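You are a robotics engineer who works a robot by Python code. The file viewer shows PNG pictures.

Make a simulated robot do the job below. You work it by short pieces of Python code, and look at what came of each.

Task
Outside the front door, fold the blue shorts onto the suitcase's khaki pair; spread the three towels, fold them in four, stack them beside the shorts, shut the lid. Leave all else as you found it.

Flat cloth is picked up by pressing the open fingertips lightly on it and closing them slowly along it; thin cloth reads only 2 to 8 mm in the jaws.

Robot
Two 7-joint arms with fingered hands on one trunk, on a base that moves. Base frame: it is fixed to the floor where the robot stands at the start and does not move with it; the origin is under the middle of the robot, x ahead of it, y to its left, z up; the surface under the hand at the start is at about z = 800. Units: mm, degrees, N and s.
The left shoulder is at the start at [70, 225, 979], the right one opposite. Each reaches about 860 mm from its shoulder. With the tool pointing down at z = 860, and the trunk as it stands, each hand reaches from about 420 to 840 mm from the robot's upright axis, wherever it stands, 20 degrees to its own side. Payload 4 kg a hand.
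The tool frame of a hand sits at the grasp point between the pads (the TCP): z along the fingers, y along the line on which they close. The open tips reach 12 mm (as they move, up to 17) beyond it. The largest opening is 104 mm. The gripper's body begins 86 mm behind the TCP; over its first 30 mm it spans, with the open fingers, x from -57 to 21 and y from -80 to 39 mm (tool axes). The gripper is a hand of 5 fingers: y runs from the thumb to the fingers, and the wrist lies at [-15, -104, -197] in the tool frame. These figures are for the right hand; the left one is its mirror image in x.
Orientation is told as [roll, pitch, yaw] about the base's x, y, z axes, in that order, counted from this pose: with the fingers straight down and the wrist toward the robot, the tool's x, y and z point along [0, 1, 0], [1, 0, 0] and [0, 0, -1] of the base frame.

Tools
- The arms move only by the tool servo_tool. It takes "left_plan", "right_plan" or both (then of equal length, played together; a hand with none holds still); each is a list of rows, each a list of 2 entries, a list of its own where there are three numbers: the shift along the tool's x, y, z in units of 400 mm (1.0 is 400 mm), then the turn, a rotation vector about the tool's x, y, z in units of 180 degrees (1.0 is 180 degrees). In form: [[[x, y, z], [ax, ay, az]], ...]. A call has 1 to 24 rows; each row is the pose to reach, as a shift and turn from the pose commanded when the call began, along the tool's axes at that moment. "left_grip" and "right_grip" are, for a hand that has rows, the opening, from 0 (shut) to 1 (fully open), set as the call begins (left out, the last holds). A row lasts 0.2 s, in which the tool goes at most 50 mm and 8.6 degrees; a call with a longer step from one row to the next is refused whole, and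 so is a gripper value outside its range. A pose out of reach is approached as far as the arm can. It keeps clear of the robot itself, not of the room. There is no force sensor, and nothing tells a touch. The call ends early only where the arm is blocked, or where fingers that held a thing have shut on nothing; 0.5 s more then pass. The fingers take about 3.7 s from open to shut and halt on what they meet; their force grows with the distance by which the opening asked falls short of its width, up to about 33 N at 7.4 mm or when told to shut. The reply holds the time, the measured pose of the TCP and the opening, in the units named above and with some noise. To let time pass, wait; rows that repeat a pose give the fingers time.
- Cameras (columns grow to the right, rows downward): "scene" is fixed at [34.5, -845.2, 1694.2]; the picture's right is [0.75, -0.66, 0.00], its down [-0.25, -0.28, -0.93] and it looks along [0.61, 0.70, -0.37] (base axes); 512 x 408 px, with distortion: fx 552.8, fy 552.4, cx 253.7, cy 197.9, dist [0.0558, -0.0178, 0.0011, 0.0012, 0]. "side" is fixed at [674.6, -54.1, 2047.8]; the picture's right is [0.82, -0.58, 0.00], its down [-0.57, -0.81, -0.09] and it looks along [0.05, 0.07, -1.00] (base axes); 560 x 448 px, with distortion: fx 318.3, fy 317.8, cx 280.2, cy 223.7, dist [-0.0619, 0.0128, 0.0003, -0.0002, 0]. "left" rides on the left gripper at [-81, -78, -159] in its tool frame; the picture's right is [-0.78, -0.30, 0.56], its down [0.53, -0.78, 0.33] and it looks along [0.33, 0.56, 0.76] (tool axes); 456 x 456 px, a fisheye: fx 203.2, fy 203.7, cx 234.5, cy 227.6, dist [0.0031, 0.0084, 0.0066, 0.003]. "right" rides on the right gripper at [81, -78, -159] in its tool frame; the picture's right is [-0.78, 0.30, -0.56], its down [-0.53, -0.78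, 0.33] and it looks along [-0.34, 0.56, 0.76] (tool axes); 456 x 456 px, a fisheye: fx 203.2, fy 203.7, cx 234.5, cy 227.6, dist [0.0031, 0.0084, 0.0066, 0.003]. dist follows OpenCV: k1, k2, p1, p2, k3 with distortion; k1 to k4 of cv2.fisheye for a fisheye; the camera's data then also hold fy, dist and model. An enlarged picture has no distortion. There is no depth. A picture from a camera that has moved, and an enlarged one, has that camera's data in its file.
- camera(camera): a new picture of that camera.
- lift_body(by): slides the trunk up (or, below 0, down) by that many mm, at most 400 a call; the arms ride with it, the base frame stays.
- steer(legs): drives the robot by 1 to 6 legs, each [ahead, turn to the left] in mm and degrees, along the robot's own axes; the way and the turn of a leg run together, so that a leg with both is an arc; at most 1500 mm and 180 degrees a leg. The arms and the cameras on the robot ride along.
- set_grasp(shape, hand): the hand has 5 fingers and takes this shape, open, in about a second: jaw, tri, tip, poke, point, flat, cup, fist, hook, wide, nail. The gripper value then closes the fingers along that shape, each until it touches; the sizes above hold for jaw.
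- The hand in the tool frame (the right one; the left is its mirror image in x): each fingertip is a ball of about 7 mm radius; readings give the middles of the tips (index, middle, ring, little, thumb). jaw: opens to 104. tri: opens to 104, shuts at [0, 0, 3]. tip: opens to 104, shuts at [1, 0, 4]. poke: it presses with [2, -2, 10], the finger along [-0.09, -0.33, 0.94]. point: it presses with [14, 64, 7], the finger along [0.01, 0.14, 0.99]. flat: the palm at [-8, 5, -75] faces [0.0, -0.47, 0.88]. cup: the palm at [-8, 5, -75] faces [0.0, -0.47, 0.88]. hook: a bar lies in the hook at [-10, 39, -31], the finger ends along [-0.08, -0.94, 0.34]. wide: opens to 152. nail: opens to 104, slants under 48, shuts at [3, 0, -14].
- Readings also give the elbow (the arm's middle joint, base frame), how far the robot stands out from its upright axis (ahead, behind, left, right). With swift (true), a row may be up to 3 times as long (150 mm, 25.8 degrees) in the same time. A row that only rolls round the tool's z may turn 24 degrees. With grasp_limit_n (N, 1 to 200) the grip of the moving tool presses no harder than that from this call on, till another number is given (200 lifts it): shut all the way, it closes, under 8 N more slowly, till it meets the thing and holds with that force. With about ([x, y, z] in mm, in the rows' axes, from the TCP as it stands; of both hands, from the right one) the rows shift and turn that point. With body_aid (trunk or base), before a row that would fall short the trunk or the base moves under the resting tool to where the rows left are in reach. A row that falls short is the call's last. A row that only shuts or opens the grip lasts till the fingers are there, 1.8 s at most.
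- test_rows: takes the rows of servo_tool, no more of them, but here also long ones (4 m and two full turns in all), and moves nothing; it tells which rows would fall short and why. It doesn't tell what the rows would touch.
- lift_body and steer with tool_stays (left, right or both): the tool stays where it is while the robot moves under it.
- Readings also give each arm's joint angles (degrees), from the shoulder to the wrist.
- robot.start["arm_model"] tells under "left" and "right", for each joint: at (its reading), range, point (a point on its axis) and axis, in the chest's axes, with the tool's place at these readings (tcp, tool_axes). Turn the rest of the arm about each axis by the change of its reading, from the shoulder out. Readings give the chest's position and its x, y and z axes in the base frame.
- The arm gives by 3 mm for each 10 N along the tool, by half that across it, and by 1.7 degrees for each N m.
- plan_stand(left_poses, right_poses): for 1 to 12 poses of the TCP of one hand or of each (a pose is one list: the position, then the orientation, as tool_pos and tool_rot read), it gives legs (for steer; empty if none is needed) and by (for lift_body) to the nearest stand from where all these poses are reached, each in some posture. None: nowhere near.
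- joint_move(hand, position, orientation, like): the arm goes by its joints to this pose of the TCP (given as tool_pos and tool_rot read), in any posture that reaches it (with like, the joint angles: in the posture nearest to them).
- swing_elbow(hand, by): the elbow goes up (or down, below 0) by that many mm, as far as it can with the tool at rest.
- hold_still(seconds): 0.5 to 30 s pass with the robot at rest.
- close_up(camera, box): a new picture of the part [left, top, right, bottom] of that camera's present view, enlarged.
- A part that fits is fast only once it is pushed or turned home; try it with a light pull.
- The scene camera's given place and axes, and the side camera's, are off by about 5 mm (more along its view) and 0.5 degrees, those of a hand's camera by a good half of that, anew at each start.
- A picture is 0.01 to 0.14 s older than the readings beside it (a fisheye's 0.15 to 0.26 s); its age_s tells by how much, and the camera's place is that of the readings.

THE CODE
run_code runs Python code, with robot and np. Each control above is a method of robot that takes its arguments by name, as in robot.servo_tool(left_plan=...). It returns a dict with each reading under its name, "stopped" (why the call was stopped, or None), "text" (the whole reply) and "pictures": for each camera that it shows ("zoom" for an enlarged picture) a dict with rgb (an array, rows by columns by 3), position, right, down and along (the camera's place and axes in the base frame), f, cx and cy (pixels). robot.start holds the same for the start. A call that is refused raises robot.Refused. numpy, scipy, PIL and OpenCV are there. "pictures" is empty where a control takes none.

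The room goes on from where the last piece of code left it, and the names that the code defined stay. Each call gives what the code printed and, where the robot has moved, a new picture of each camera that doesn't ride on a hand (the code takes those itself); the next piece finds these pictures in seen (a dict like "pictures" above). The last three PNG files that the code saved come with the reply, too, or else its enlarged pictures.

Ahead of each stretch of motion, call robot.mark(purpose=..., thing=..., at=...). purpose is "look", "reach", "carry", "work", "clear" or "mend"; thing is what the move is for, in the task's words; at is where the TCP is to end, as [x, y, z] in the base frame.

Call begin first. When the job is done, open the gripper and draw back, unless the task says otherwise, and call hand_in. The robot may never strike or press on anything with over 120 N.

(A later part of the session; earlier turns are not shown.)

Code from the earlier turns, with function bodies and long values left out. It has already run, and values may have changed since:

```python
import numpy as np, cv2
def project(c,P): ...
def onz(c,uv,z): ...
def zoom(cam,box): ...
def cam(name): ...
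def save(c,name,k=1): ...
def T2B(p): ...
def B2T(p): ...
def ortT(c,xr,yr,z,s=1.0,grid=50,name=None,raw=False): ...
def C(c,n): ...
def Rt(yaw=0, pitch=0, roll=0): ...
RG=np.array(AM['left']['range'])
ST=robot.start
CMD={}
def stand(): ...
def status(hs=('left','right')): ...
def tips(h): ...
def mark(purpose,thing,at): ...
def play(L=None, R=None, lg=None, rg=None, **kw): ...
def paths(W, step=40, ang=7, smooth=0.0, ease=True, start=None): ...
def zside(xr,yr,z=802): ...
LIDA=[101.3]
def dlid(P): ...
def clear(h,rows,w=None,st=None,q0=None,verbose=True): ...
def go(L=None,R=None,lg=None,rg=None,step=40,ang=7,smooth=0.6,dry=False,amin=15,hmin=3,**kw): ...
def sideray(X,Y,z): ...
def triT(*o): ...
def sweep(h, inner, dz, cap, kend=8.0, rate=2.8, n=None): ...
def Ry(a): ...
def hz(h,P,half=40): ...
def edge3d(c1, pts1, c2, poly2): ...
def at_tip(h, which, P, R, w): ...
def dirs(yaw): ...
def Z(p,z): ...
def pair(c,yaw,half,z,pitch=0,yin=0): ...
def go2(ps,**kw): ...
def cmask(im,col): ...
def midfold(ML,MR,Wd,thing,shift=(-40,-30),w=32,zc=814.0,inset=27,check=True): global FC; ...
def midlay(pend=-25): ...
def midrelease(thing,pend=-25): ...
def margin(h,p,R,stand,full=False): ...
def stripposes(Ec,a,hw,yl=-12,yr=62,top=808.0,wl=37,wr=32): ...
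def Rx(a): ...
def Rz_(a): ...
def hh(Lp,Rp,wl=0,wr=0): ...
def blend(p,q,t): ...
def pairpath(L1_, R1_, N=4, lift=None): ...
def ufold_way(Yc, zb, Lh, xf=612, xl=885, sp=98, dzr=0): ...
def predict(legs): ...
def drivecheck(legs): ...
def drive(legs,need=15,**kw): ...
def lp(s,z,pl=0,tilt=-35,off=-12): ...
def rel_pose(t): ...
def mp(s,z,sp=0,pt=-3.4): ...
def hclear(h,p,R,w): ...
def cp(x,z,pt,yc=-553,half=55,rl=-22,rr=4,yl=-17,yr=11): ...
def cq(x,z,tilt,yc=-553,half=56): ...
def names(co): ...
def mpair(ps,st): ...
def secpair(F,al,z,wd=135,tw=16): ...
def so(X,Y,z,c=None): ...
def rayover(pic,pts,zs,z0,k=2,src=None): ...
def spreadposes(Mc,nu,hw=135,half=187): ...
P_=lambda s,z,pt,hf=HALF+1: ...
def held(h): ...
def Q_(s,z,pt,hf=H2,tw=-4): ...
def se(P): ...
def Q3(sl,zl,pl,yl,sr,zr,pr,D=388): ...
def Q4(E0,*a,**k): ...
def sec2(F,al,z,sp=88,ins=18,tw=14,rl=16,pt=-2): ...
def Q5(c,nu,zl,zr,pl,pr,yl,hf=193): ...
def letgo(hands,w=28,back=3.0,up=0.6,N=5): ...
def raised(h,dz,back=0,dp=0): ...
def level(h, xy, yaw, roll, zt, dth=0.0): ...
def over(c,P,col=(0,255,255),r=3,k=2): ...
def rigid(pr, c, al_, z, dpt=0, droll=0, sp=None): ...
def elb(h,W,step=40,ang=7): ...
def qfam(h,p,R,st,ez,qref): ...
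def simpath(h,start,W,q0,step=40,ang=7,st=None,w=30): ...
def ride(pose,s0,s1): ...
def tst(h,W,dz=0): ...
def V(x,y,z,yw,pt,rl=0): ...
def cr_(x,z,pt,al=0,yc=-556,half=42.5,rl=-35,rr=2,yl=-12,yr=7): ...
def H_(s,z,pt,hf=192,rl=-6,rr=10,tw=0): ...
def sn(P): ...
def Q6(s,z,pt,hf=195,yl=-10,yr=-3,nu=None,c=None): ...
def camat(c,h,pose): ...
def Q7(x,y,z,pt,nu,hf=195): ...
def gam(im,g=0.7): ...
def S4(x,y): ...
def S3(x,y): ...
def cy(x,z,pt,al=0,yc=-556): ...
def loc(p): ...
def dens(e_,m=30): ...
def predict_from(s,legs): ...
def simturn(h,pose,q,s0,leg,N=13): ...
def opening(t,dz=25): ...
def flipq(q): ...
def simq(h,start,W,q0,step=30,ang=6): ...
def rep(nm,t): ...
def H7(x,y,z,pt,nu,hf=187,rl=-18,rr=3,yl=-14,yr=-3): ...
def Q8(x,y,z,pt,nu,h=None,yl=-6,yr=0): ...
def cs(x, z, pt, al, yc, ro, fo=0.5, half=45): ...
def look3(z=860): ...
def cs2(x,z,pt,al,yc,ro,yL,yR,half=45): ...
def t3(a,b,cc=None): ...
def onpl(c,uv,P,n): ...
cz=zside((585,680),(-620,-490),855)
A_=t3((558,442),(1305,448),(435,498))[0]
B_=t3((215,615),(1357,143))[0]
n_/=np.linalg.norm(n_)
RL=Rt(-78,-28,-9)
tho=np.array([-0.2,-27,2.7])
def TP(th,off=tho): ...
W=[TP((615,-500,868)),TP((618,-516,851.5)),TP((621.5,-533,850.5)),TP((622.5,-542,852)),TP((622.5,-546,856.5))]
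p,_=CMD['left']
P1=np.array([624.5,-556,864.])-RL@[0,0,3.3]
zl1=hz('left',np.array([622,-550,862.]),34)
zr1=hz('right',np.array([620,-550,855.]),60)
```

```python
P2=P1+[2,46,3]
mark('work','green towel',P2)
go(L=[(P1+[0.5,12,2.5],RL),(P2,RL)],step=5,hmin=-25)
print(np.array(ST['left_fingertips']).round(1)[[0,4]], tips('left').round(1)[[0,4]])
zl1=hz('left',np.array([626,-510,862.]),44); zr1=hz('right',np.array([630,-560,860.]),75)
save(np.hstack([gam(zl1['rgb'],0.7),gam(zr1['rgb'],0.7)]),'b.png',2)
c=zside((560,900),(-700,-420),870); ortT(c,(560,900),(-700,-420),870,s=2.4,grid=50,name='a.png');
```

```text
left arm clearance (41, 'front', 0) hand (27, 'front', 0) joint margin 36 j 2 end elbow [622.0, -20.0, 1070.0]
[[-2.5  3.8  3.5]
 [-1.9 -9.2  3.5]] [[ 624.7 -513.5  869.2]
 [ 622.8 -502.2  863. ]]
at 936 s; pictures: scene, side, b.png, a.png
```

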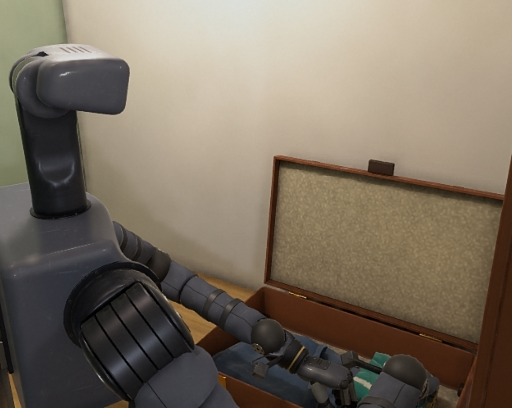

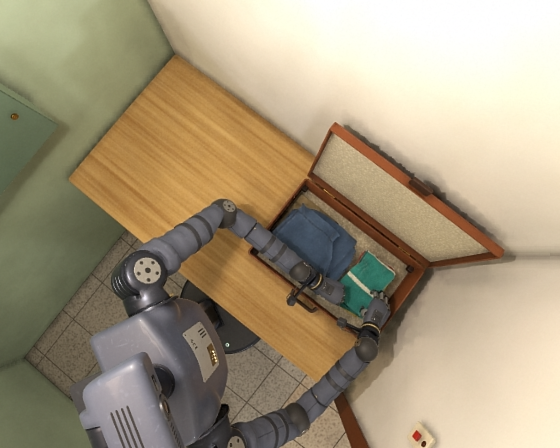

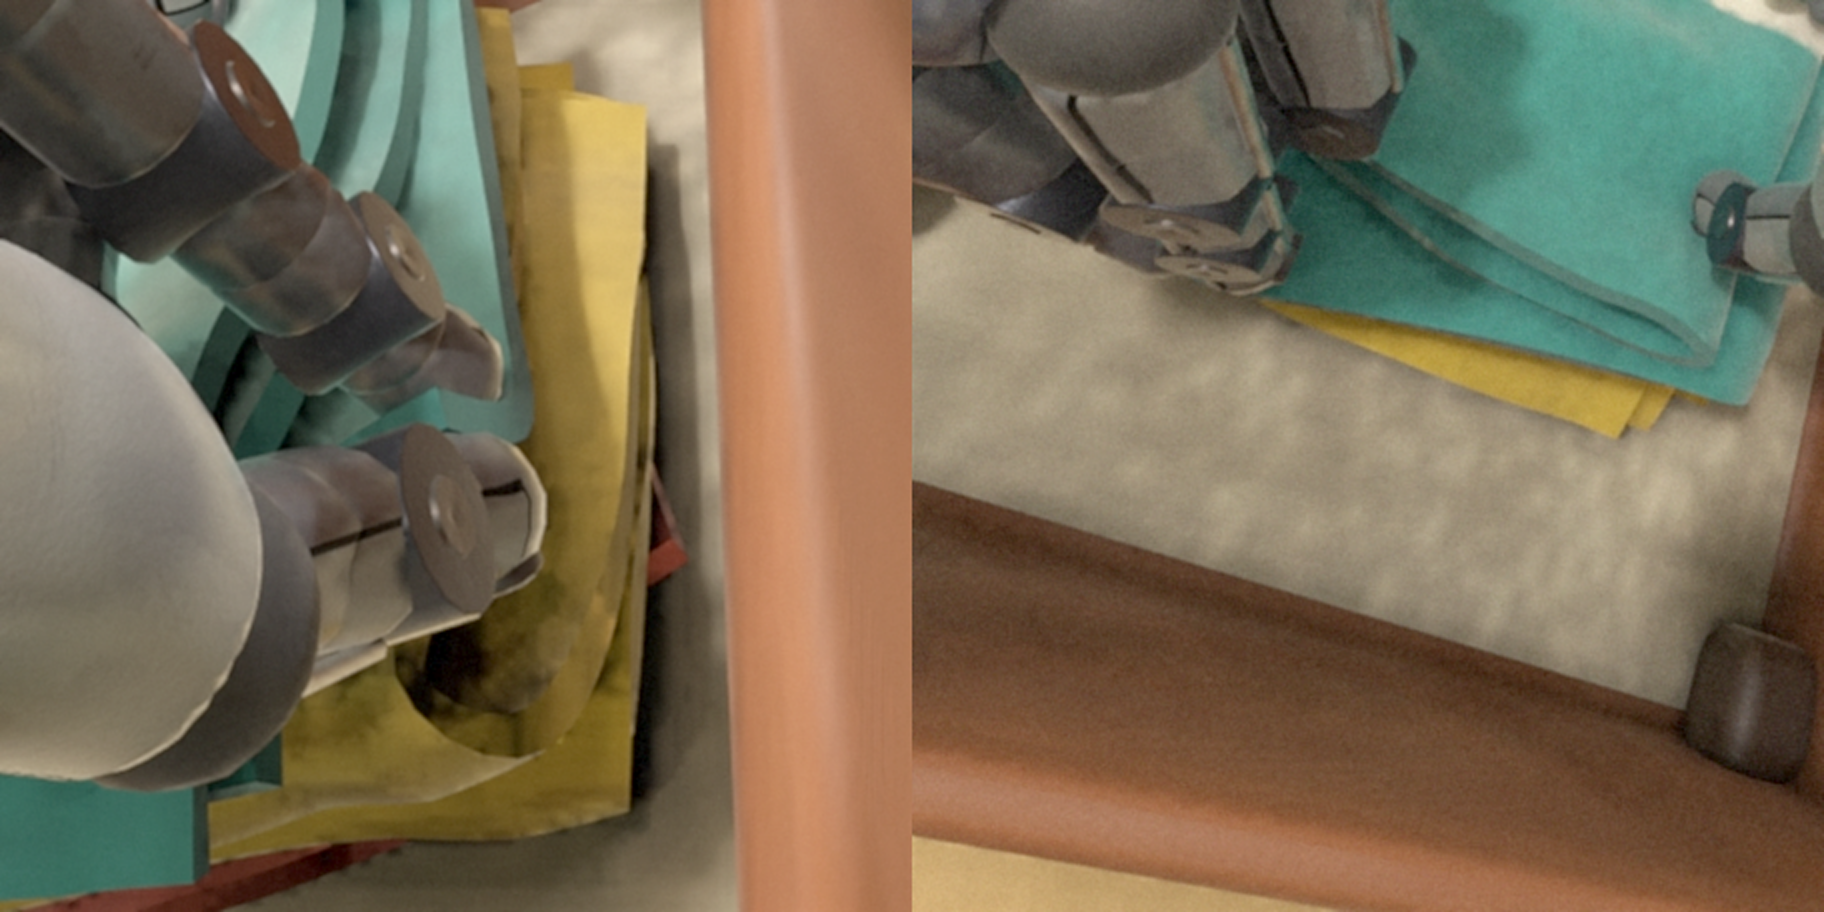

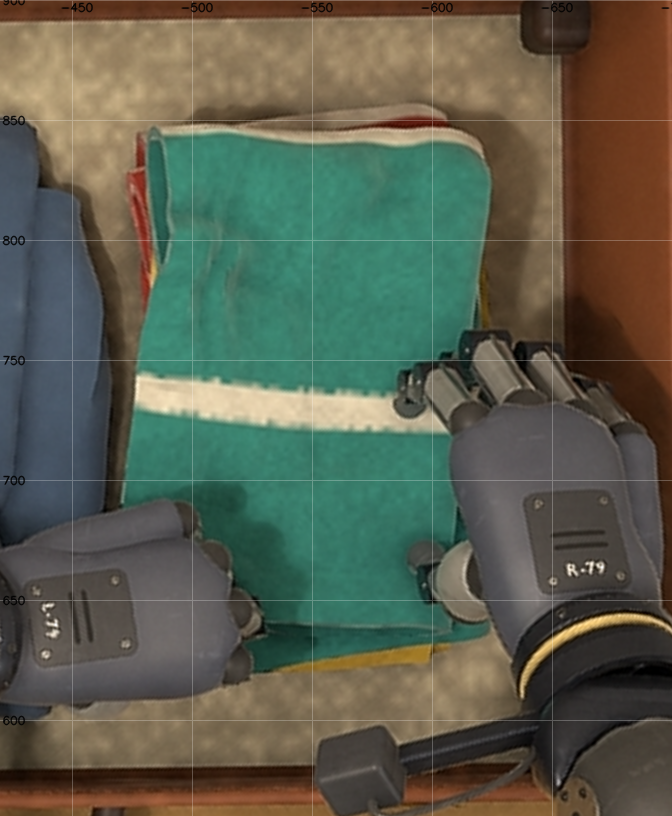

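```python
pr_,Rr=CMD['right']; tht=np.array(ST['right_fingertips'])[4]; th=pr_+Rr@tht; Rn=Rt(3,-12,2)
def TR(d): return (th+d-Rn@tht,Rn)
rows=[TR([0,0,-2.5]),TR([0,-1,-5])]+[TR([-0.8*i,-1-4*i,-5]) for i in range(1,6)]
print(hclear('right',*rows[-1],50))
mark('work','green towel',rows[-1][0])
play(R=rows)
print(np.array(ST['left_fingertips']).round(1)[[0,4]])
zl1=hz('left',np.array([626,-510,862.]),44); zr1=hz('right',np.array([630,-560,860.]),75)
save(np.hstack([gam(zl1['rgb'],0.7),gam(zr1['rgb'],0.7)]),'b.png',2)
c=zside((560,900),(-700,-420),870); ortT(c,(560,900),(-700,-420),870,s=2.4,grid=50,name='a.png');
```

```text
{'front': 60, 'back': 158, 'cright': 15, 'wallR': 66, 'lid': 171}
[[-2.5  3.8  3.5]
 [-1.9 -9.2  3.5]]
at 938 s; pictures: scene, side, b.png, a.png
```

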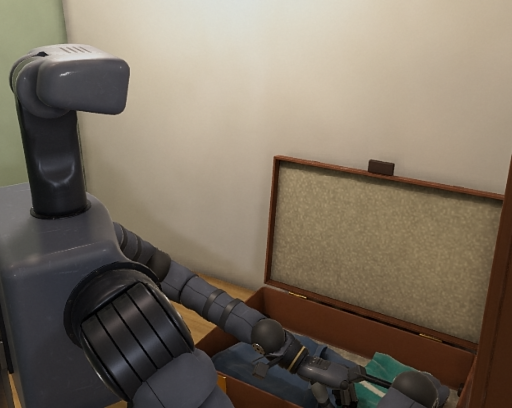

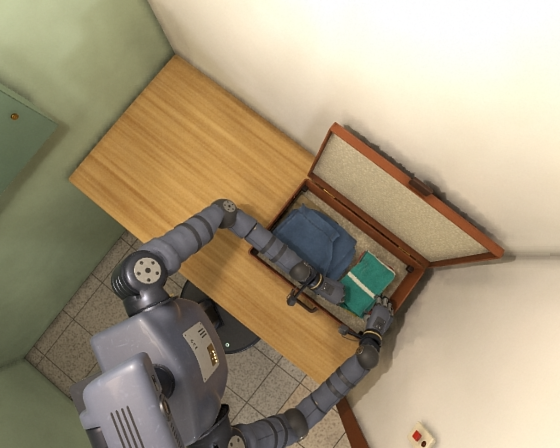

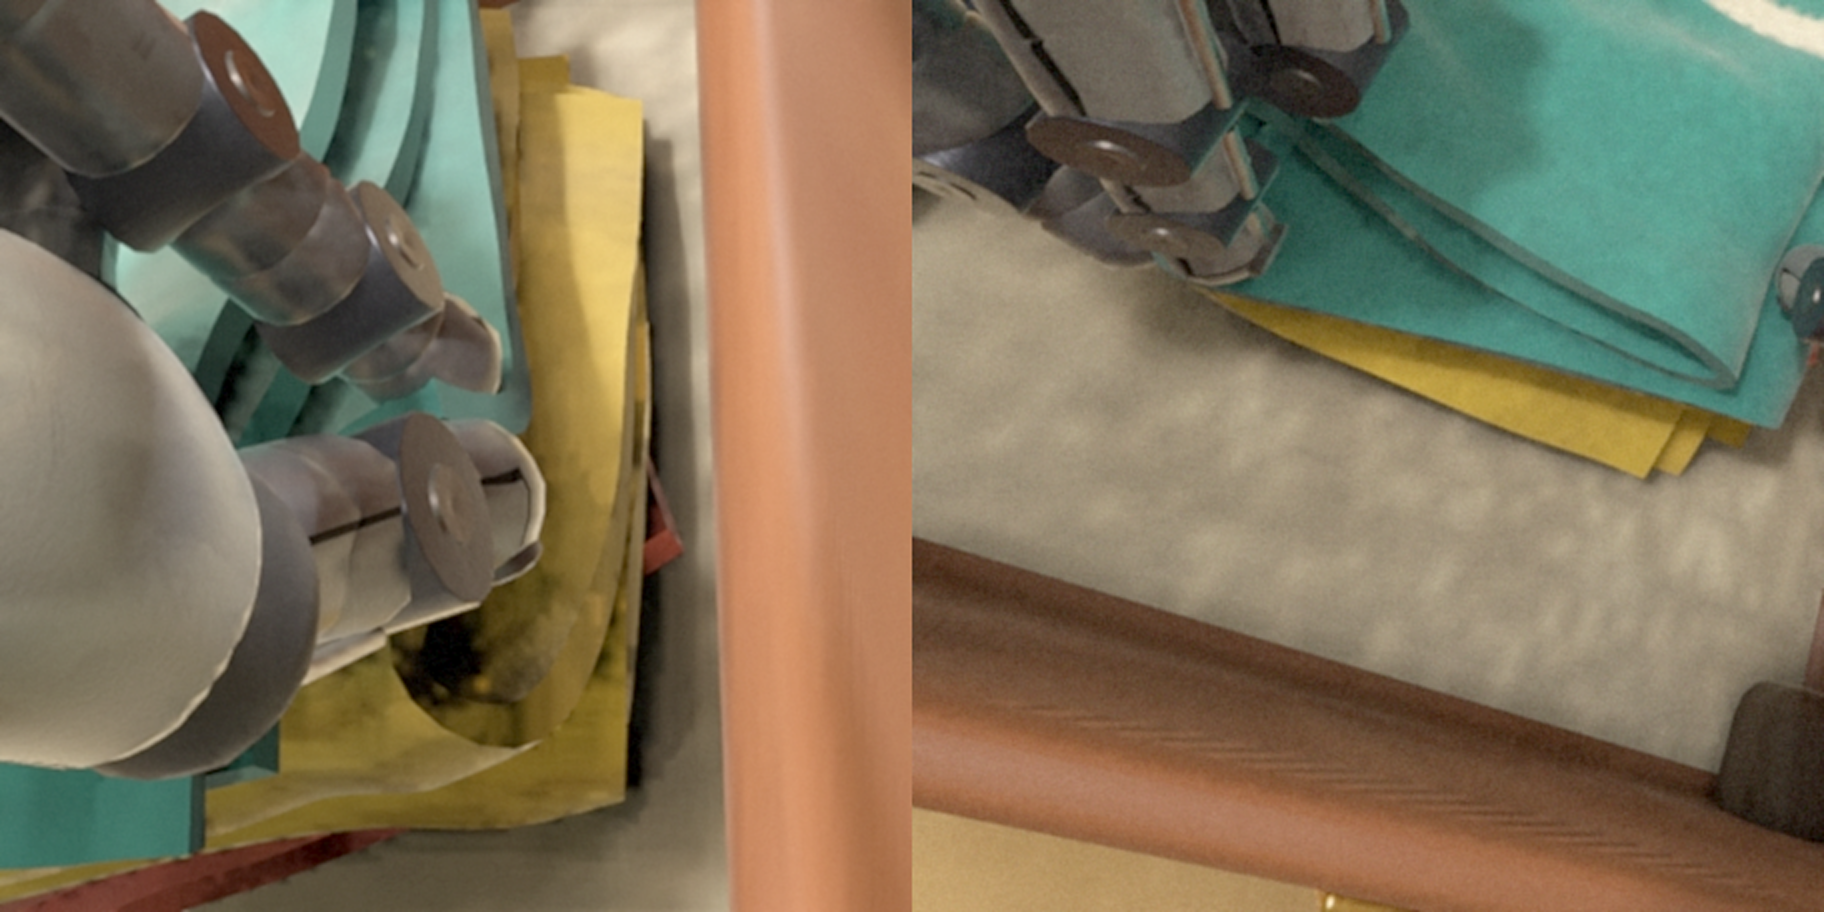

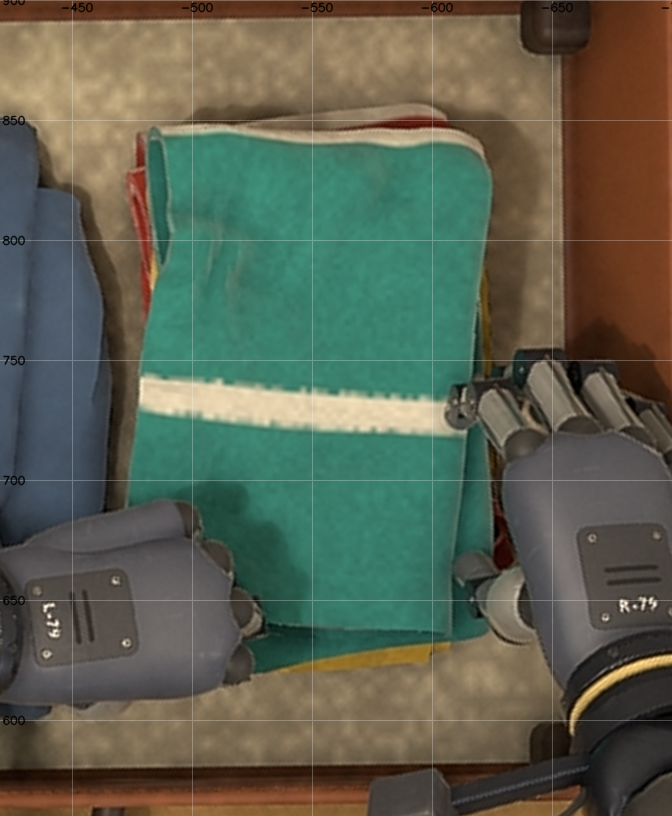

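```python
pl,_=CMD['left']; pr_,Rr=CMD['right']
mark('clear','green towel',pl+[0,60,70])
# open while the index keeps moving left over the flap
Lr=[(pl+d_,RL) for d_ in ([0,3,-0.5],[0,7,-1],[0,12,-2],[0,17,-3],[0,22,-3.5],[0,27,-3],[0,32,-1],[0,37,3])]
Rr_=[(pr_+[0,0.3*i,3.5*i],Rr) for i in range(1,9)]
play(L=Lr,R=Rr_,lg=24)
Lw=[(pl+[0,50,35],RL),V(640,-420,975,-75,-22,-10)]
Rw=[(pr_+[0,10,60],Rt(3,-14,2)),V(680,-590,1020,0,-20,3)]
o=paths({'left':Lw,'right':Rw},25,7,0.6); print([hh(a,b,30,50) for a,b in zip(o['left'],o['right'])])
go(L=Lw,R=Rw,step=25,hmin=-25)
zl1=hz('left',np.array([640,-510,862.]),50); zr1=hz('right',np.array([640,-560,860.]),70)
save(np.hstack([gam(zl1['rgb'],0.7),gam(zr1['rgb'],0.7)]),'b.png',2)
c=zside((560,900),(-700,-420),870); ortT(c,(560,900),(-700,-420),870,s=2.4,grid=50,name='a.png');
```

```text
[98, 101, 106, 113, 120, 124]
left arm clearance (56, 'front', 0) hand (34, 'front', 0) joint margin 33 j 4 end elbow [659.0, 65.0, 1132.0]
right arm clearance (52, 'wallR', 0) hand (35, 'cright', 0) joint margin 35 j 4 end elbow [232.0, -618.0, 1040.0]
at 941 s; pictures: scene, side, b.png, a.png
```

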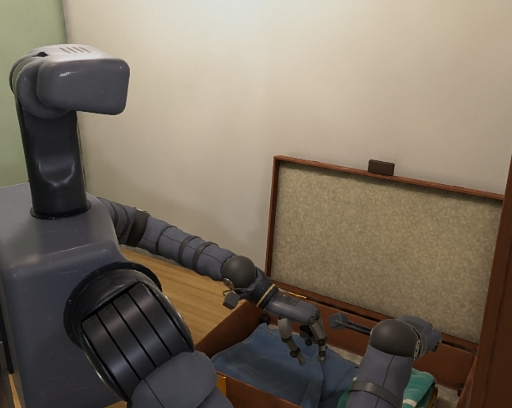

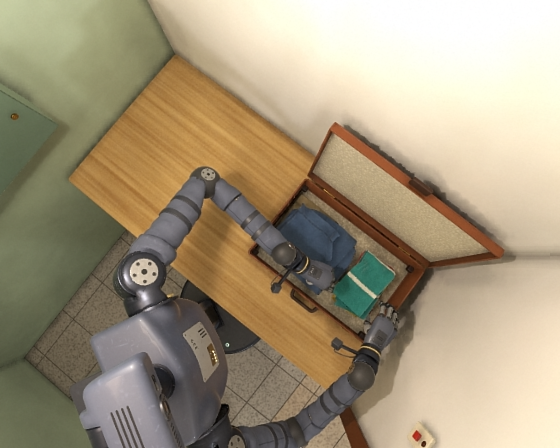

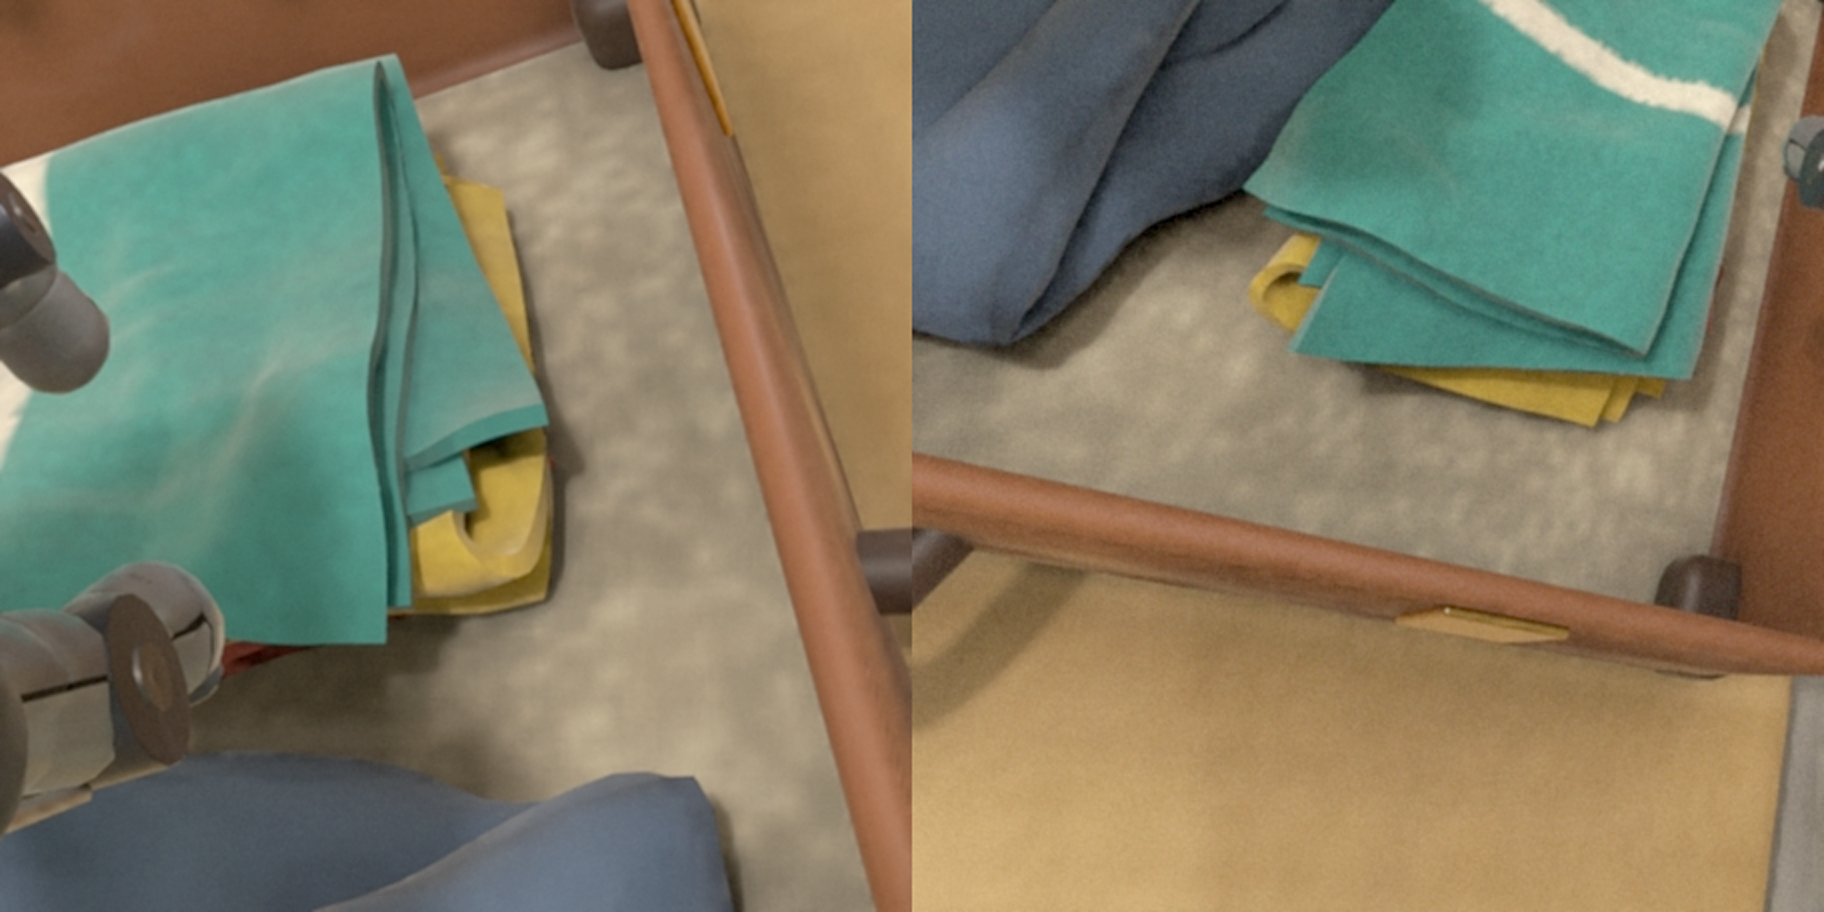

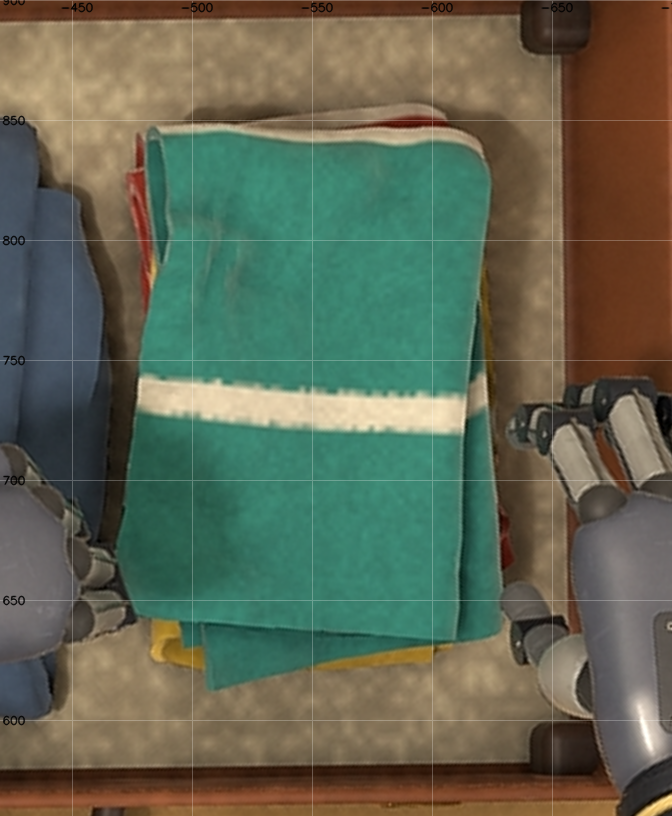

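```python
c=zside((540,940),(-720,-110),860); ortT(c,(540,940),(-720,-110),860,s=1.9,grid=50,name='a.png')
sc=C(cam('scene'),'scene'); uv=project(sc,T2B(np.array([1000,-415,1270.])))
zs_=C(zoom('scene',[uv[0]-42,uv[1]-34,uv[0]+42,uv[1]+34]),'scene')
sdd=C(cam('side'),'side'); uv=project(sdd,T2B(np.array([1000,-415,1270.])))
zt_=C(zoom('side',[uv[0]-35,uv[1]-28,uv[0]+35,uv[1]+28]),'side')
save(zs_,'b.png',2); save(zt_,'c.png',2); status()
```

```text
t 941.5 stand [222.9, -183.2, -25.7, 1297.9]
  left [639.4, -419.2, 975.2] [-75.2, -22.1, -10.1] err [-0.6, 0.8, 0.2] w 26.4 elbow [661.0, 66.0, 1135.0] q [52, 38, -79, 111, 38, -30, 35]
  right [680.0, -590.6, 1020.4] [-0.1, -20.1, 3.0] err [0.0, -0.6, 0.4] w 50.2 elbow [231.0, -619.0, 1040.0] q [22, 31, -19, 109, 40, -60, 4]
at 941 s; pictures: a.png, b.png, c.png
```

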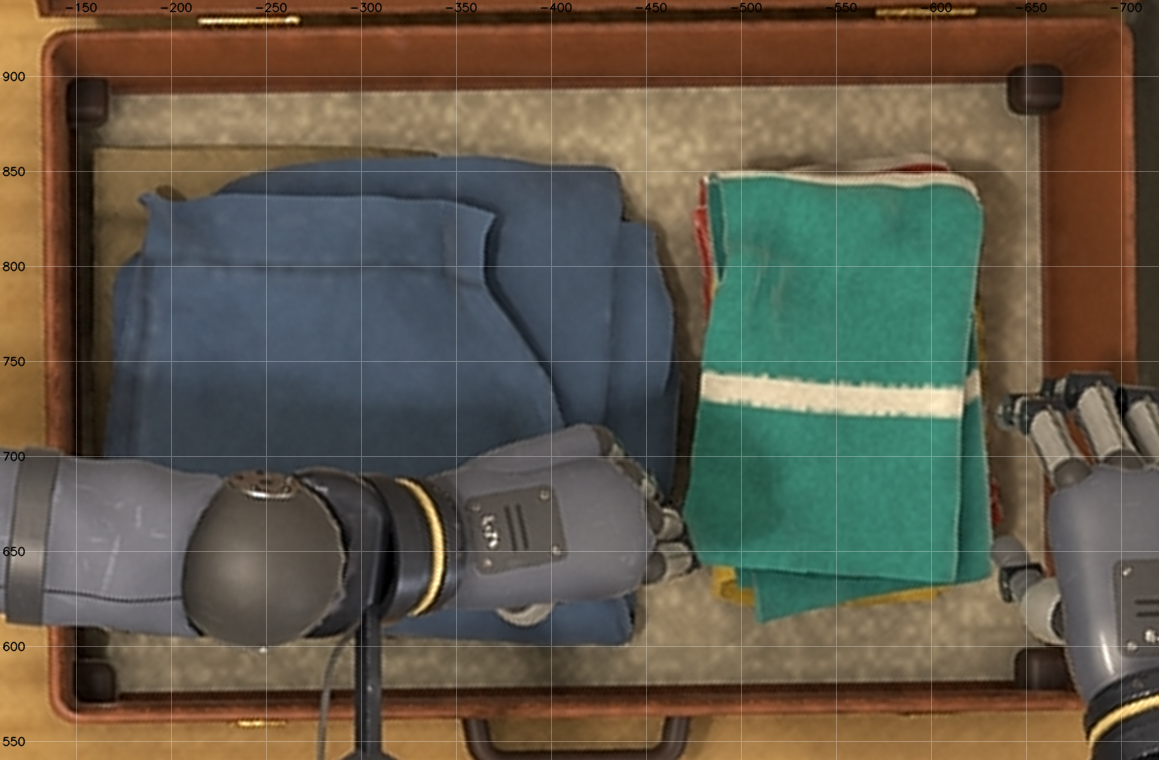

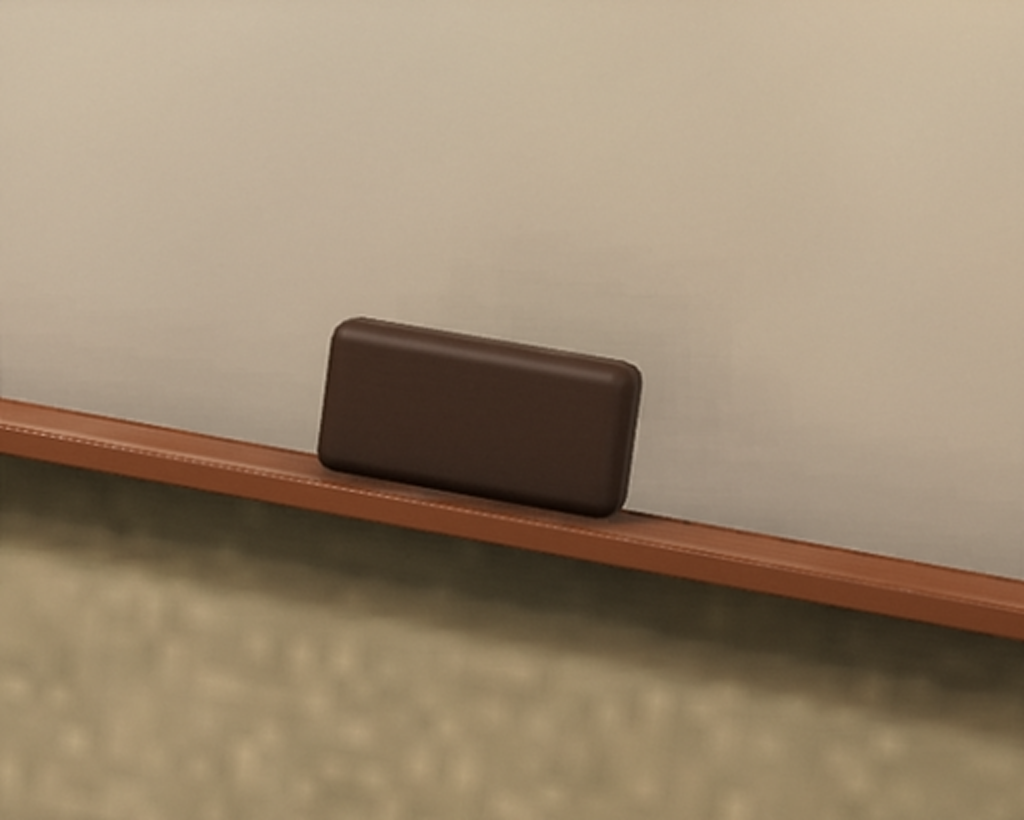

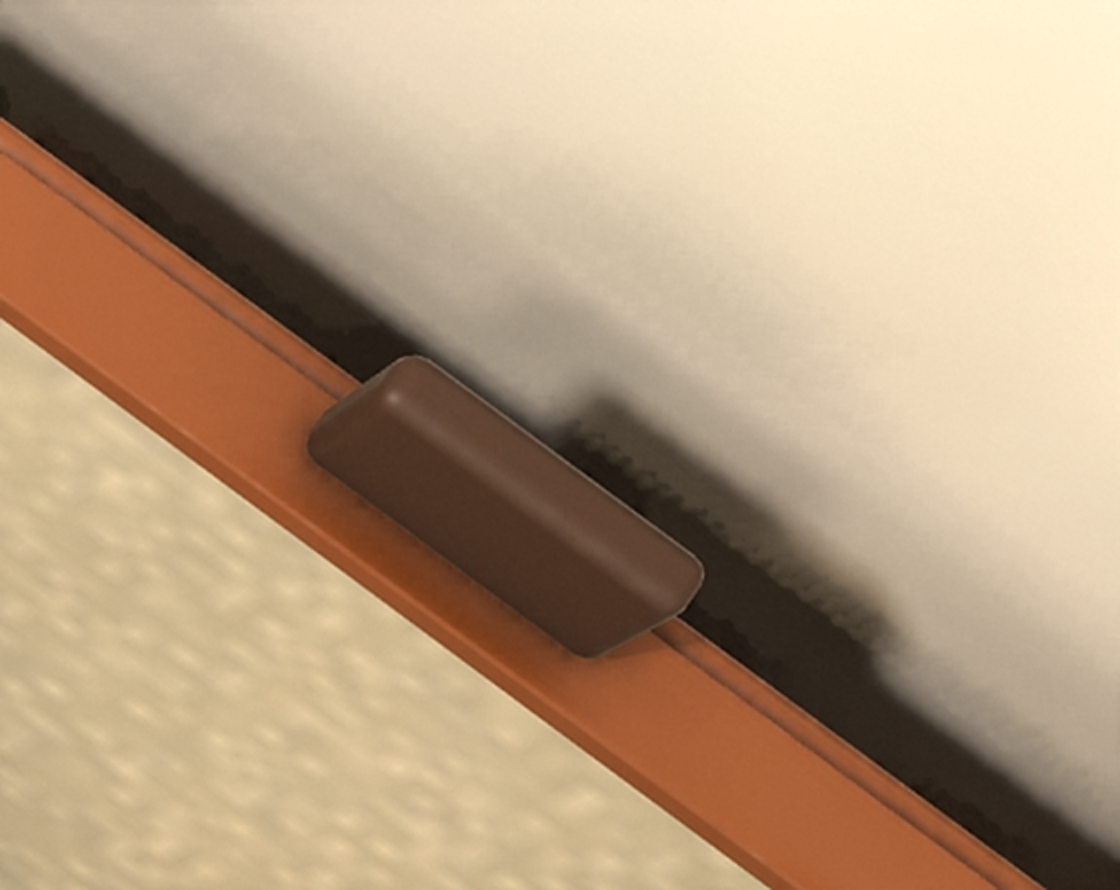

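```python
def t2(a,b): return triT((zs_,(a[0]/2,a[1]/2)),(zt_,(b[0]/2,b[1]/2)))
print('TL',t2((340,333),(393,397)),'TR',t2((617,381),(645,597)))
print('BL',t2((322,465),(312,452)),'BR',t2((603,515),(582,655)))
def zz2(P,hs=16,hd=14):
    u=project(sc,T2B(np.array(P,float))); u=np.clip(u,[hs*1.25,hs],[512-hs*1.25,408-hs]); a=C(zoom('scene',[u[0]-hs*1.25,u[1]-hs,u[0]+hs*1.25,u[1]+hs]),'scene')
    u=project(sdd,T2B(np.array(P,float))); b=C(zoom('side',[u[0]-hd*1.25,u[1]-hd,u[0]+hd*1.25,u[1]+hd]),'side'); return a,b
ZZ=[zz2(P) for P in ((990,-138,1250),(920,-240,912),(920,-585,912))]
ro=[]
for j in (0,1): ro.append(np.hstack([cv2.resize(z_[j]['rgb'],(560,445)) if j==1 else np.pad(z_[j]['rgb'],((0,35),(0,48),(0,0))) for z_ in ZZ]))
print(ZZ[0][0]['rgb'].shape)
save(gam(np.vstack(ro),0.8),'a.png')
r=cam('right'); l=cam('left'); save(np.hstack([gam(l['rgb'],0.7),gam(r['rgb'],0.7)]),'b.png',1.6)
```

```text
TL (array([ 984. , -383.7, 1286.9]), array([0.3, 0.4])) TR (array([ 984.7, -436.9, 1285.6]), array([2.5, 2.5]))
BL (array([ 979.9, -383.6, 1261.1]), array([0.3, 0.4])) BR (array([ 980.8, -439.3, 1260.8]), array([0.9, 0.9]))
(410, 512, 3)
at 941 s; pictures: a.png, b.png
```

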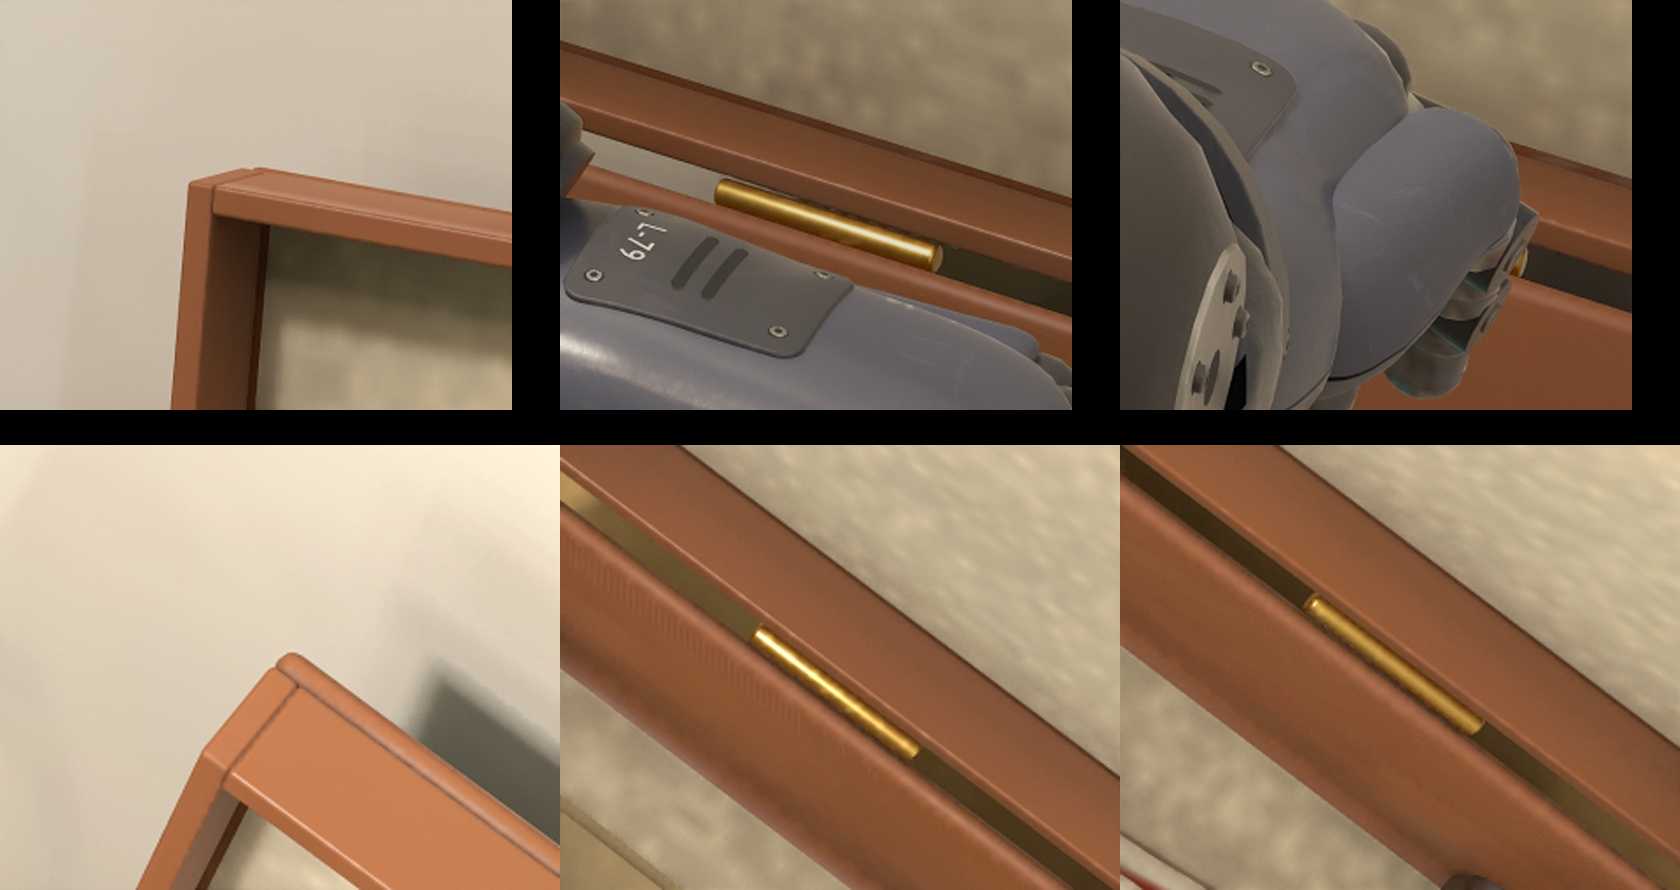

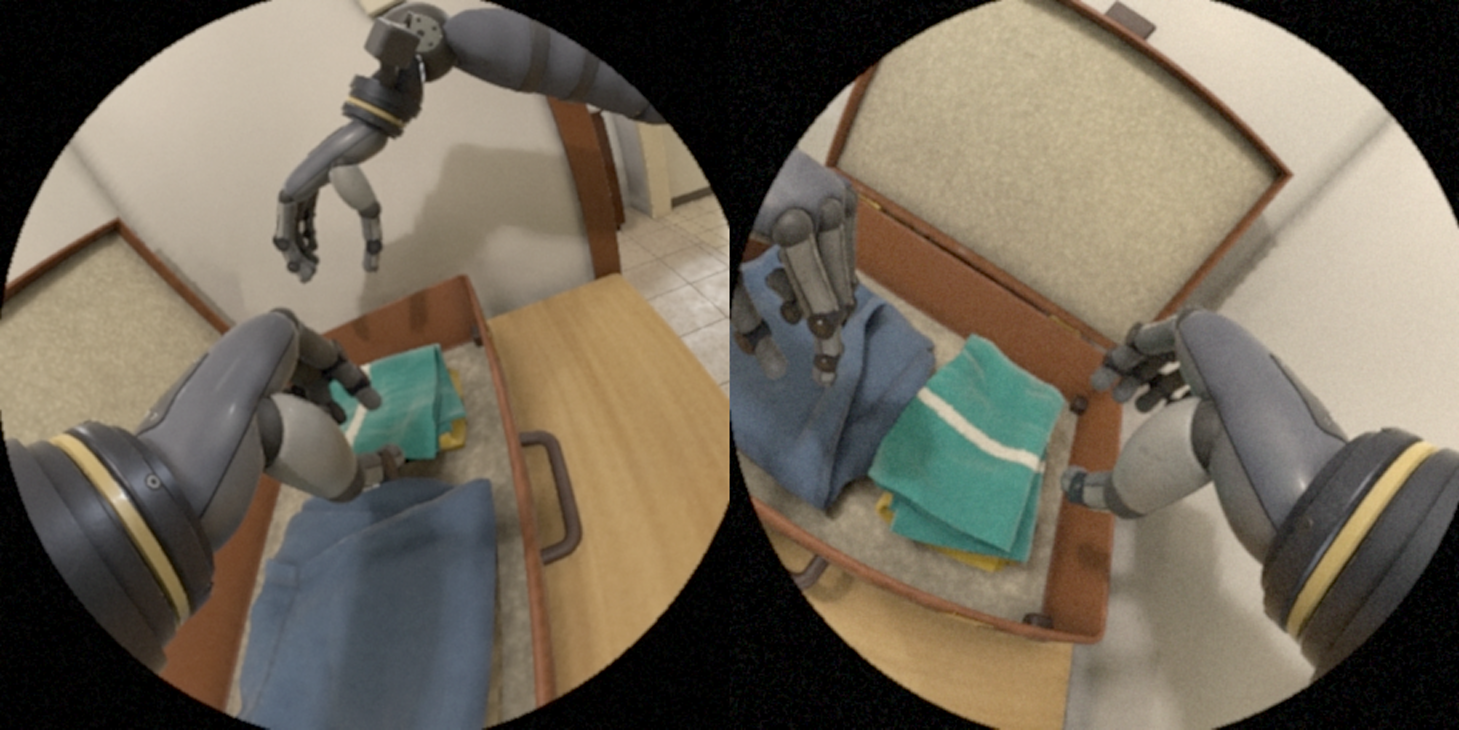

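```python
def tz(i,a,b): return triT((ZZ[i][0],(a[0]-560*i,a[1])),(ZZ[i][1],(b[0]-560*i,b[1]-445)))
print('lid corner front',tz(0,(189,185),(204,751)),'lid corner back',tz(0,(245,169),(274,668)),'top back',tz(0,(260,168),(288,654)))
print('hinge L left end',tz(1,(720,192),(757,632)),'right end',tz(1,(937,259),(916,753)))
print('hinge R right end',tz(2,(1521,264),(1480,728)))
zr1=hz('right',np.array([985,-411,1274.]),22); zr2=hz('right',np.array([918,-585,912.]),26)
save(np.hstack([gam(zr1['rgb'],0.7),gam(zr2['rgb'],0.7)]),'b.png',2)
# wall: foot line of the back wall and the table's back edge
cw=zside((960,1080),(-140,200),800); ortT(cw,(960,1080),(-140,200),800,s=4,grid=20,name='a.png');
```

```text
lid corner front (array([ 966.9, -135.7, 1260.4]), array([0.1, 0.2])) lid corner back (array([ 987.7, -136. , 1258. ]), array([0.5, 0.5])) top back (array([ 991.8, -136.7, 1257.1]), array([0.9, 0.9]))
hinge L left end (array([ 917. , -216.7,  909.2]), array([0.1, 0.2])) right end (array([ 917.8, -266.3,  909.4]), array([0.3, 0.3]))
hinge R right end (array([ 922.5, -608.5,  908.7]), array([0.1, 0.2]))
at 941 s; pictures: b.png, a.png
```

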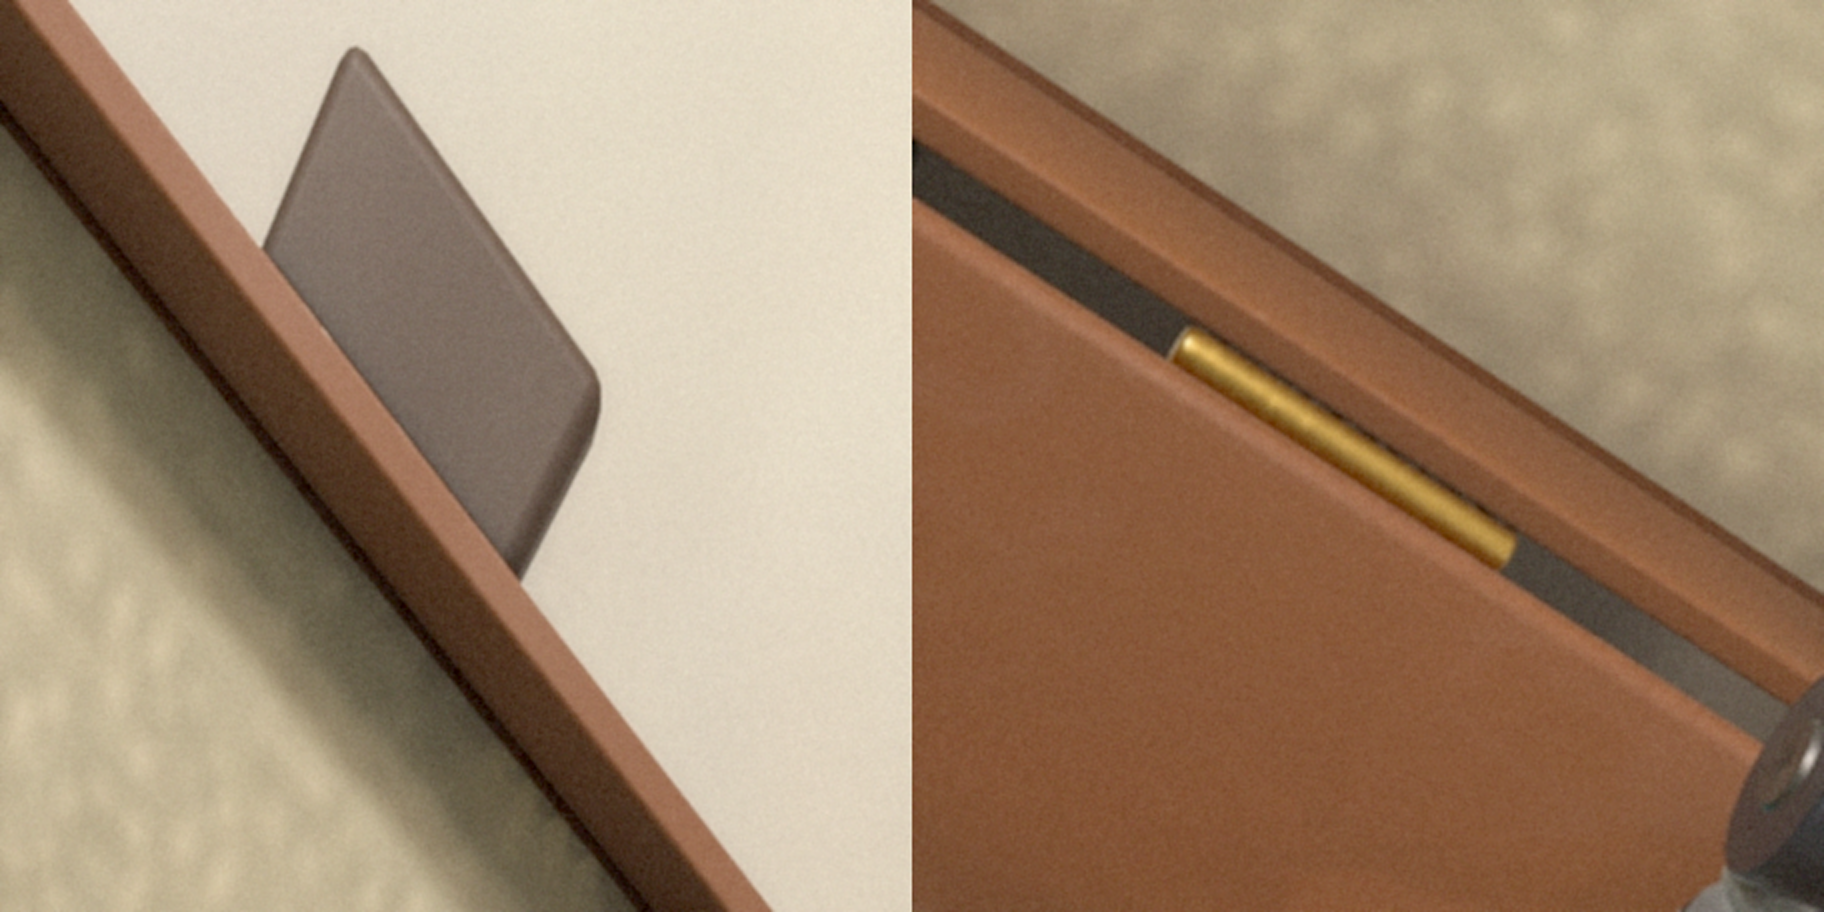

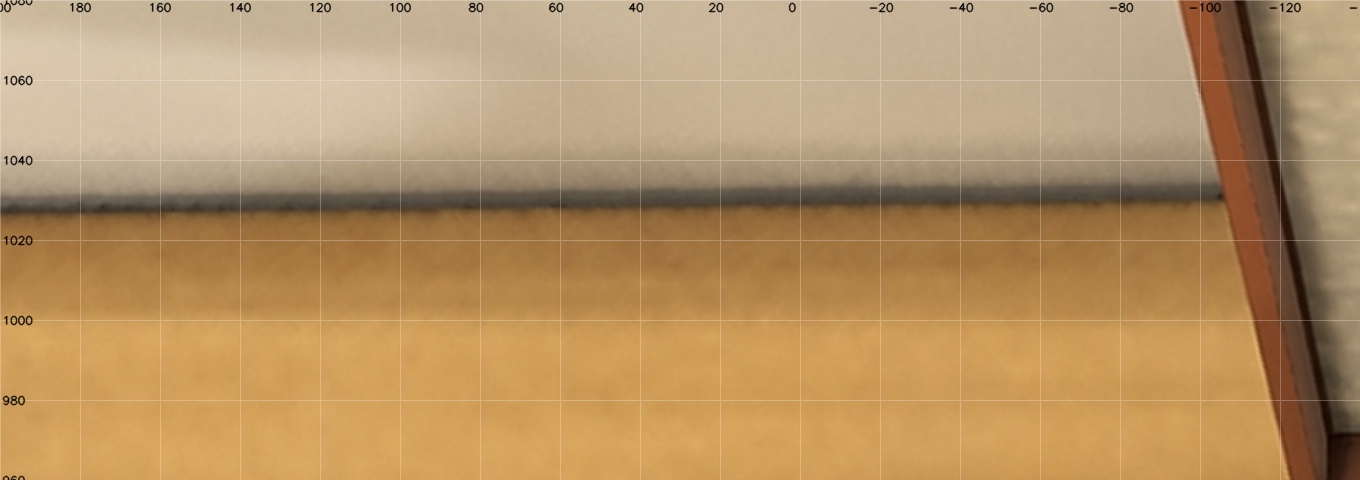

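```python
print('TL',triT((zr1,(357/2,52/2)),(zs_,(337/2,328/2)),(zt_,(393/2,392/2))),'TR',triT((zr1,(592/2,380/2)),(zs_,(620/2,376/2)),(zt_,(652/2,600/2))))
print('hinge R',triT((zr2,((1183-912)/2,345/2)),(ZZ[2][1],(1312-1120,602-445))),triT((zr2,((1508-912)/2,553/2)),(ZZ[2][1],(1480-1120,728-445)),(ZZ[2][0],(1521-1120,264))))
print('tab top back edge',[B2T(onz(zt_,(u_/2,v_/2),1287)).round(1) for u_,v_ in ((428,358),(700,565))])
print(ST['trunk travel left (down, up)'], RG)
HX,HZ=920.0,909.0
def lidP(a,u=374,n=14.5,y=-411):
    a=np.radians(a); return np.array([HX-u*np.cos(a)+n*np.sin(a),y,HZ+u*np.sin(a)+n*np.cos(a)])
print(lidP(98.2),lidP(0))
keepL=LIDA[0]
for h,yw,y in (('right',0,-402),('right',-15,-405),('left',0,-420),('left',-15,-418),('left',-30,-415)):
  for dz in (0,-100,80):
    st=np.array(stand()); st[3]+=dz; out=[]
    for a in (98,80,60,40,20,0):
        LIDA[0]=a; pt=np.interp(a,[0,98],[-72,-20]); out.append(round(margin(h,lidP(a,y=y),Rt(yw,pt,0),tuple(st))))
    print(h,yw,dz,out)
LIDA[0]=98.2
```

```text
TL (array([ 982.8, -381.8, 1289.1]), array([2.6, 2. , 0.8])) TR (array([ 982.9, -436.2, 1288.5]), array([2.8, 3.8, 1.3]))
hinge R (array([ 920.4, -555.3,  911.4]), array([2.2, 2.2])) (array([ 923.3, -606.7,  908.6]), array([3.3, 2. , 1.6]))
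tab top back edge [array([ 992.3, -384.1, 1287. ]), array([ 992.2, -438.1, 1287. ])]
[-793.0, 147.0] [[ -66.  170.]
 [ -23.  147.]
 [-147.  147.]
 [   2.  144.]
 [-164.  164.]
 [-115.  115.]
 [-172.  172.]]
[ 987.69497655 -411.         1277.10819082] [ 546.  -411.   923.5]
right 0 0 [-99, 23, 23, 3, -5, 10]
right 0 -100 [-99, 22, 25, 0, -6, 10]
right 0 80 [-4, 24, 24, 11, 17, 10]
right -15 0 [-99, 19, 25, 5, -11, 10]
right -15 -100 [-99, 17, 28, 2, -13, 10]
right -15 80 [-10, 20, 25, 9, 13, 10]
left 0 0 [17, 23, 11, 0, -7, -2]
left 0 -100 [5, 21, 13, -4, -8, 1]
left 0 80 [19, 23, 8, 5, 3, -15]
left -15 0 [26, 32, 20, 9, -11, 9]
left -15 -100 [15, 30, 24, 4, -13, 10]
left -15 80 [28, 33, 17, 9, 13, 1]
left -30 0 [32, 41, 22, 9, -11, 10]
left -30 -100 [18, 38, 27, 9, -13, 10]
left -30 80 [34, 42, 23, 9, 15, 10]
at 941 s; pictures: none, as the robot has not moved
```

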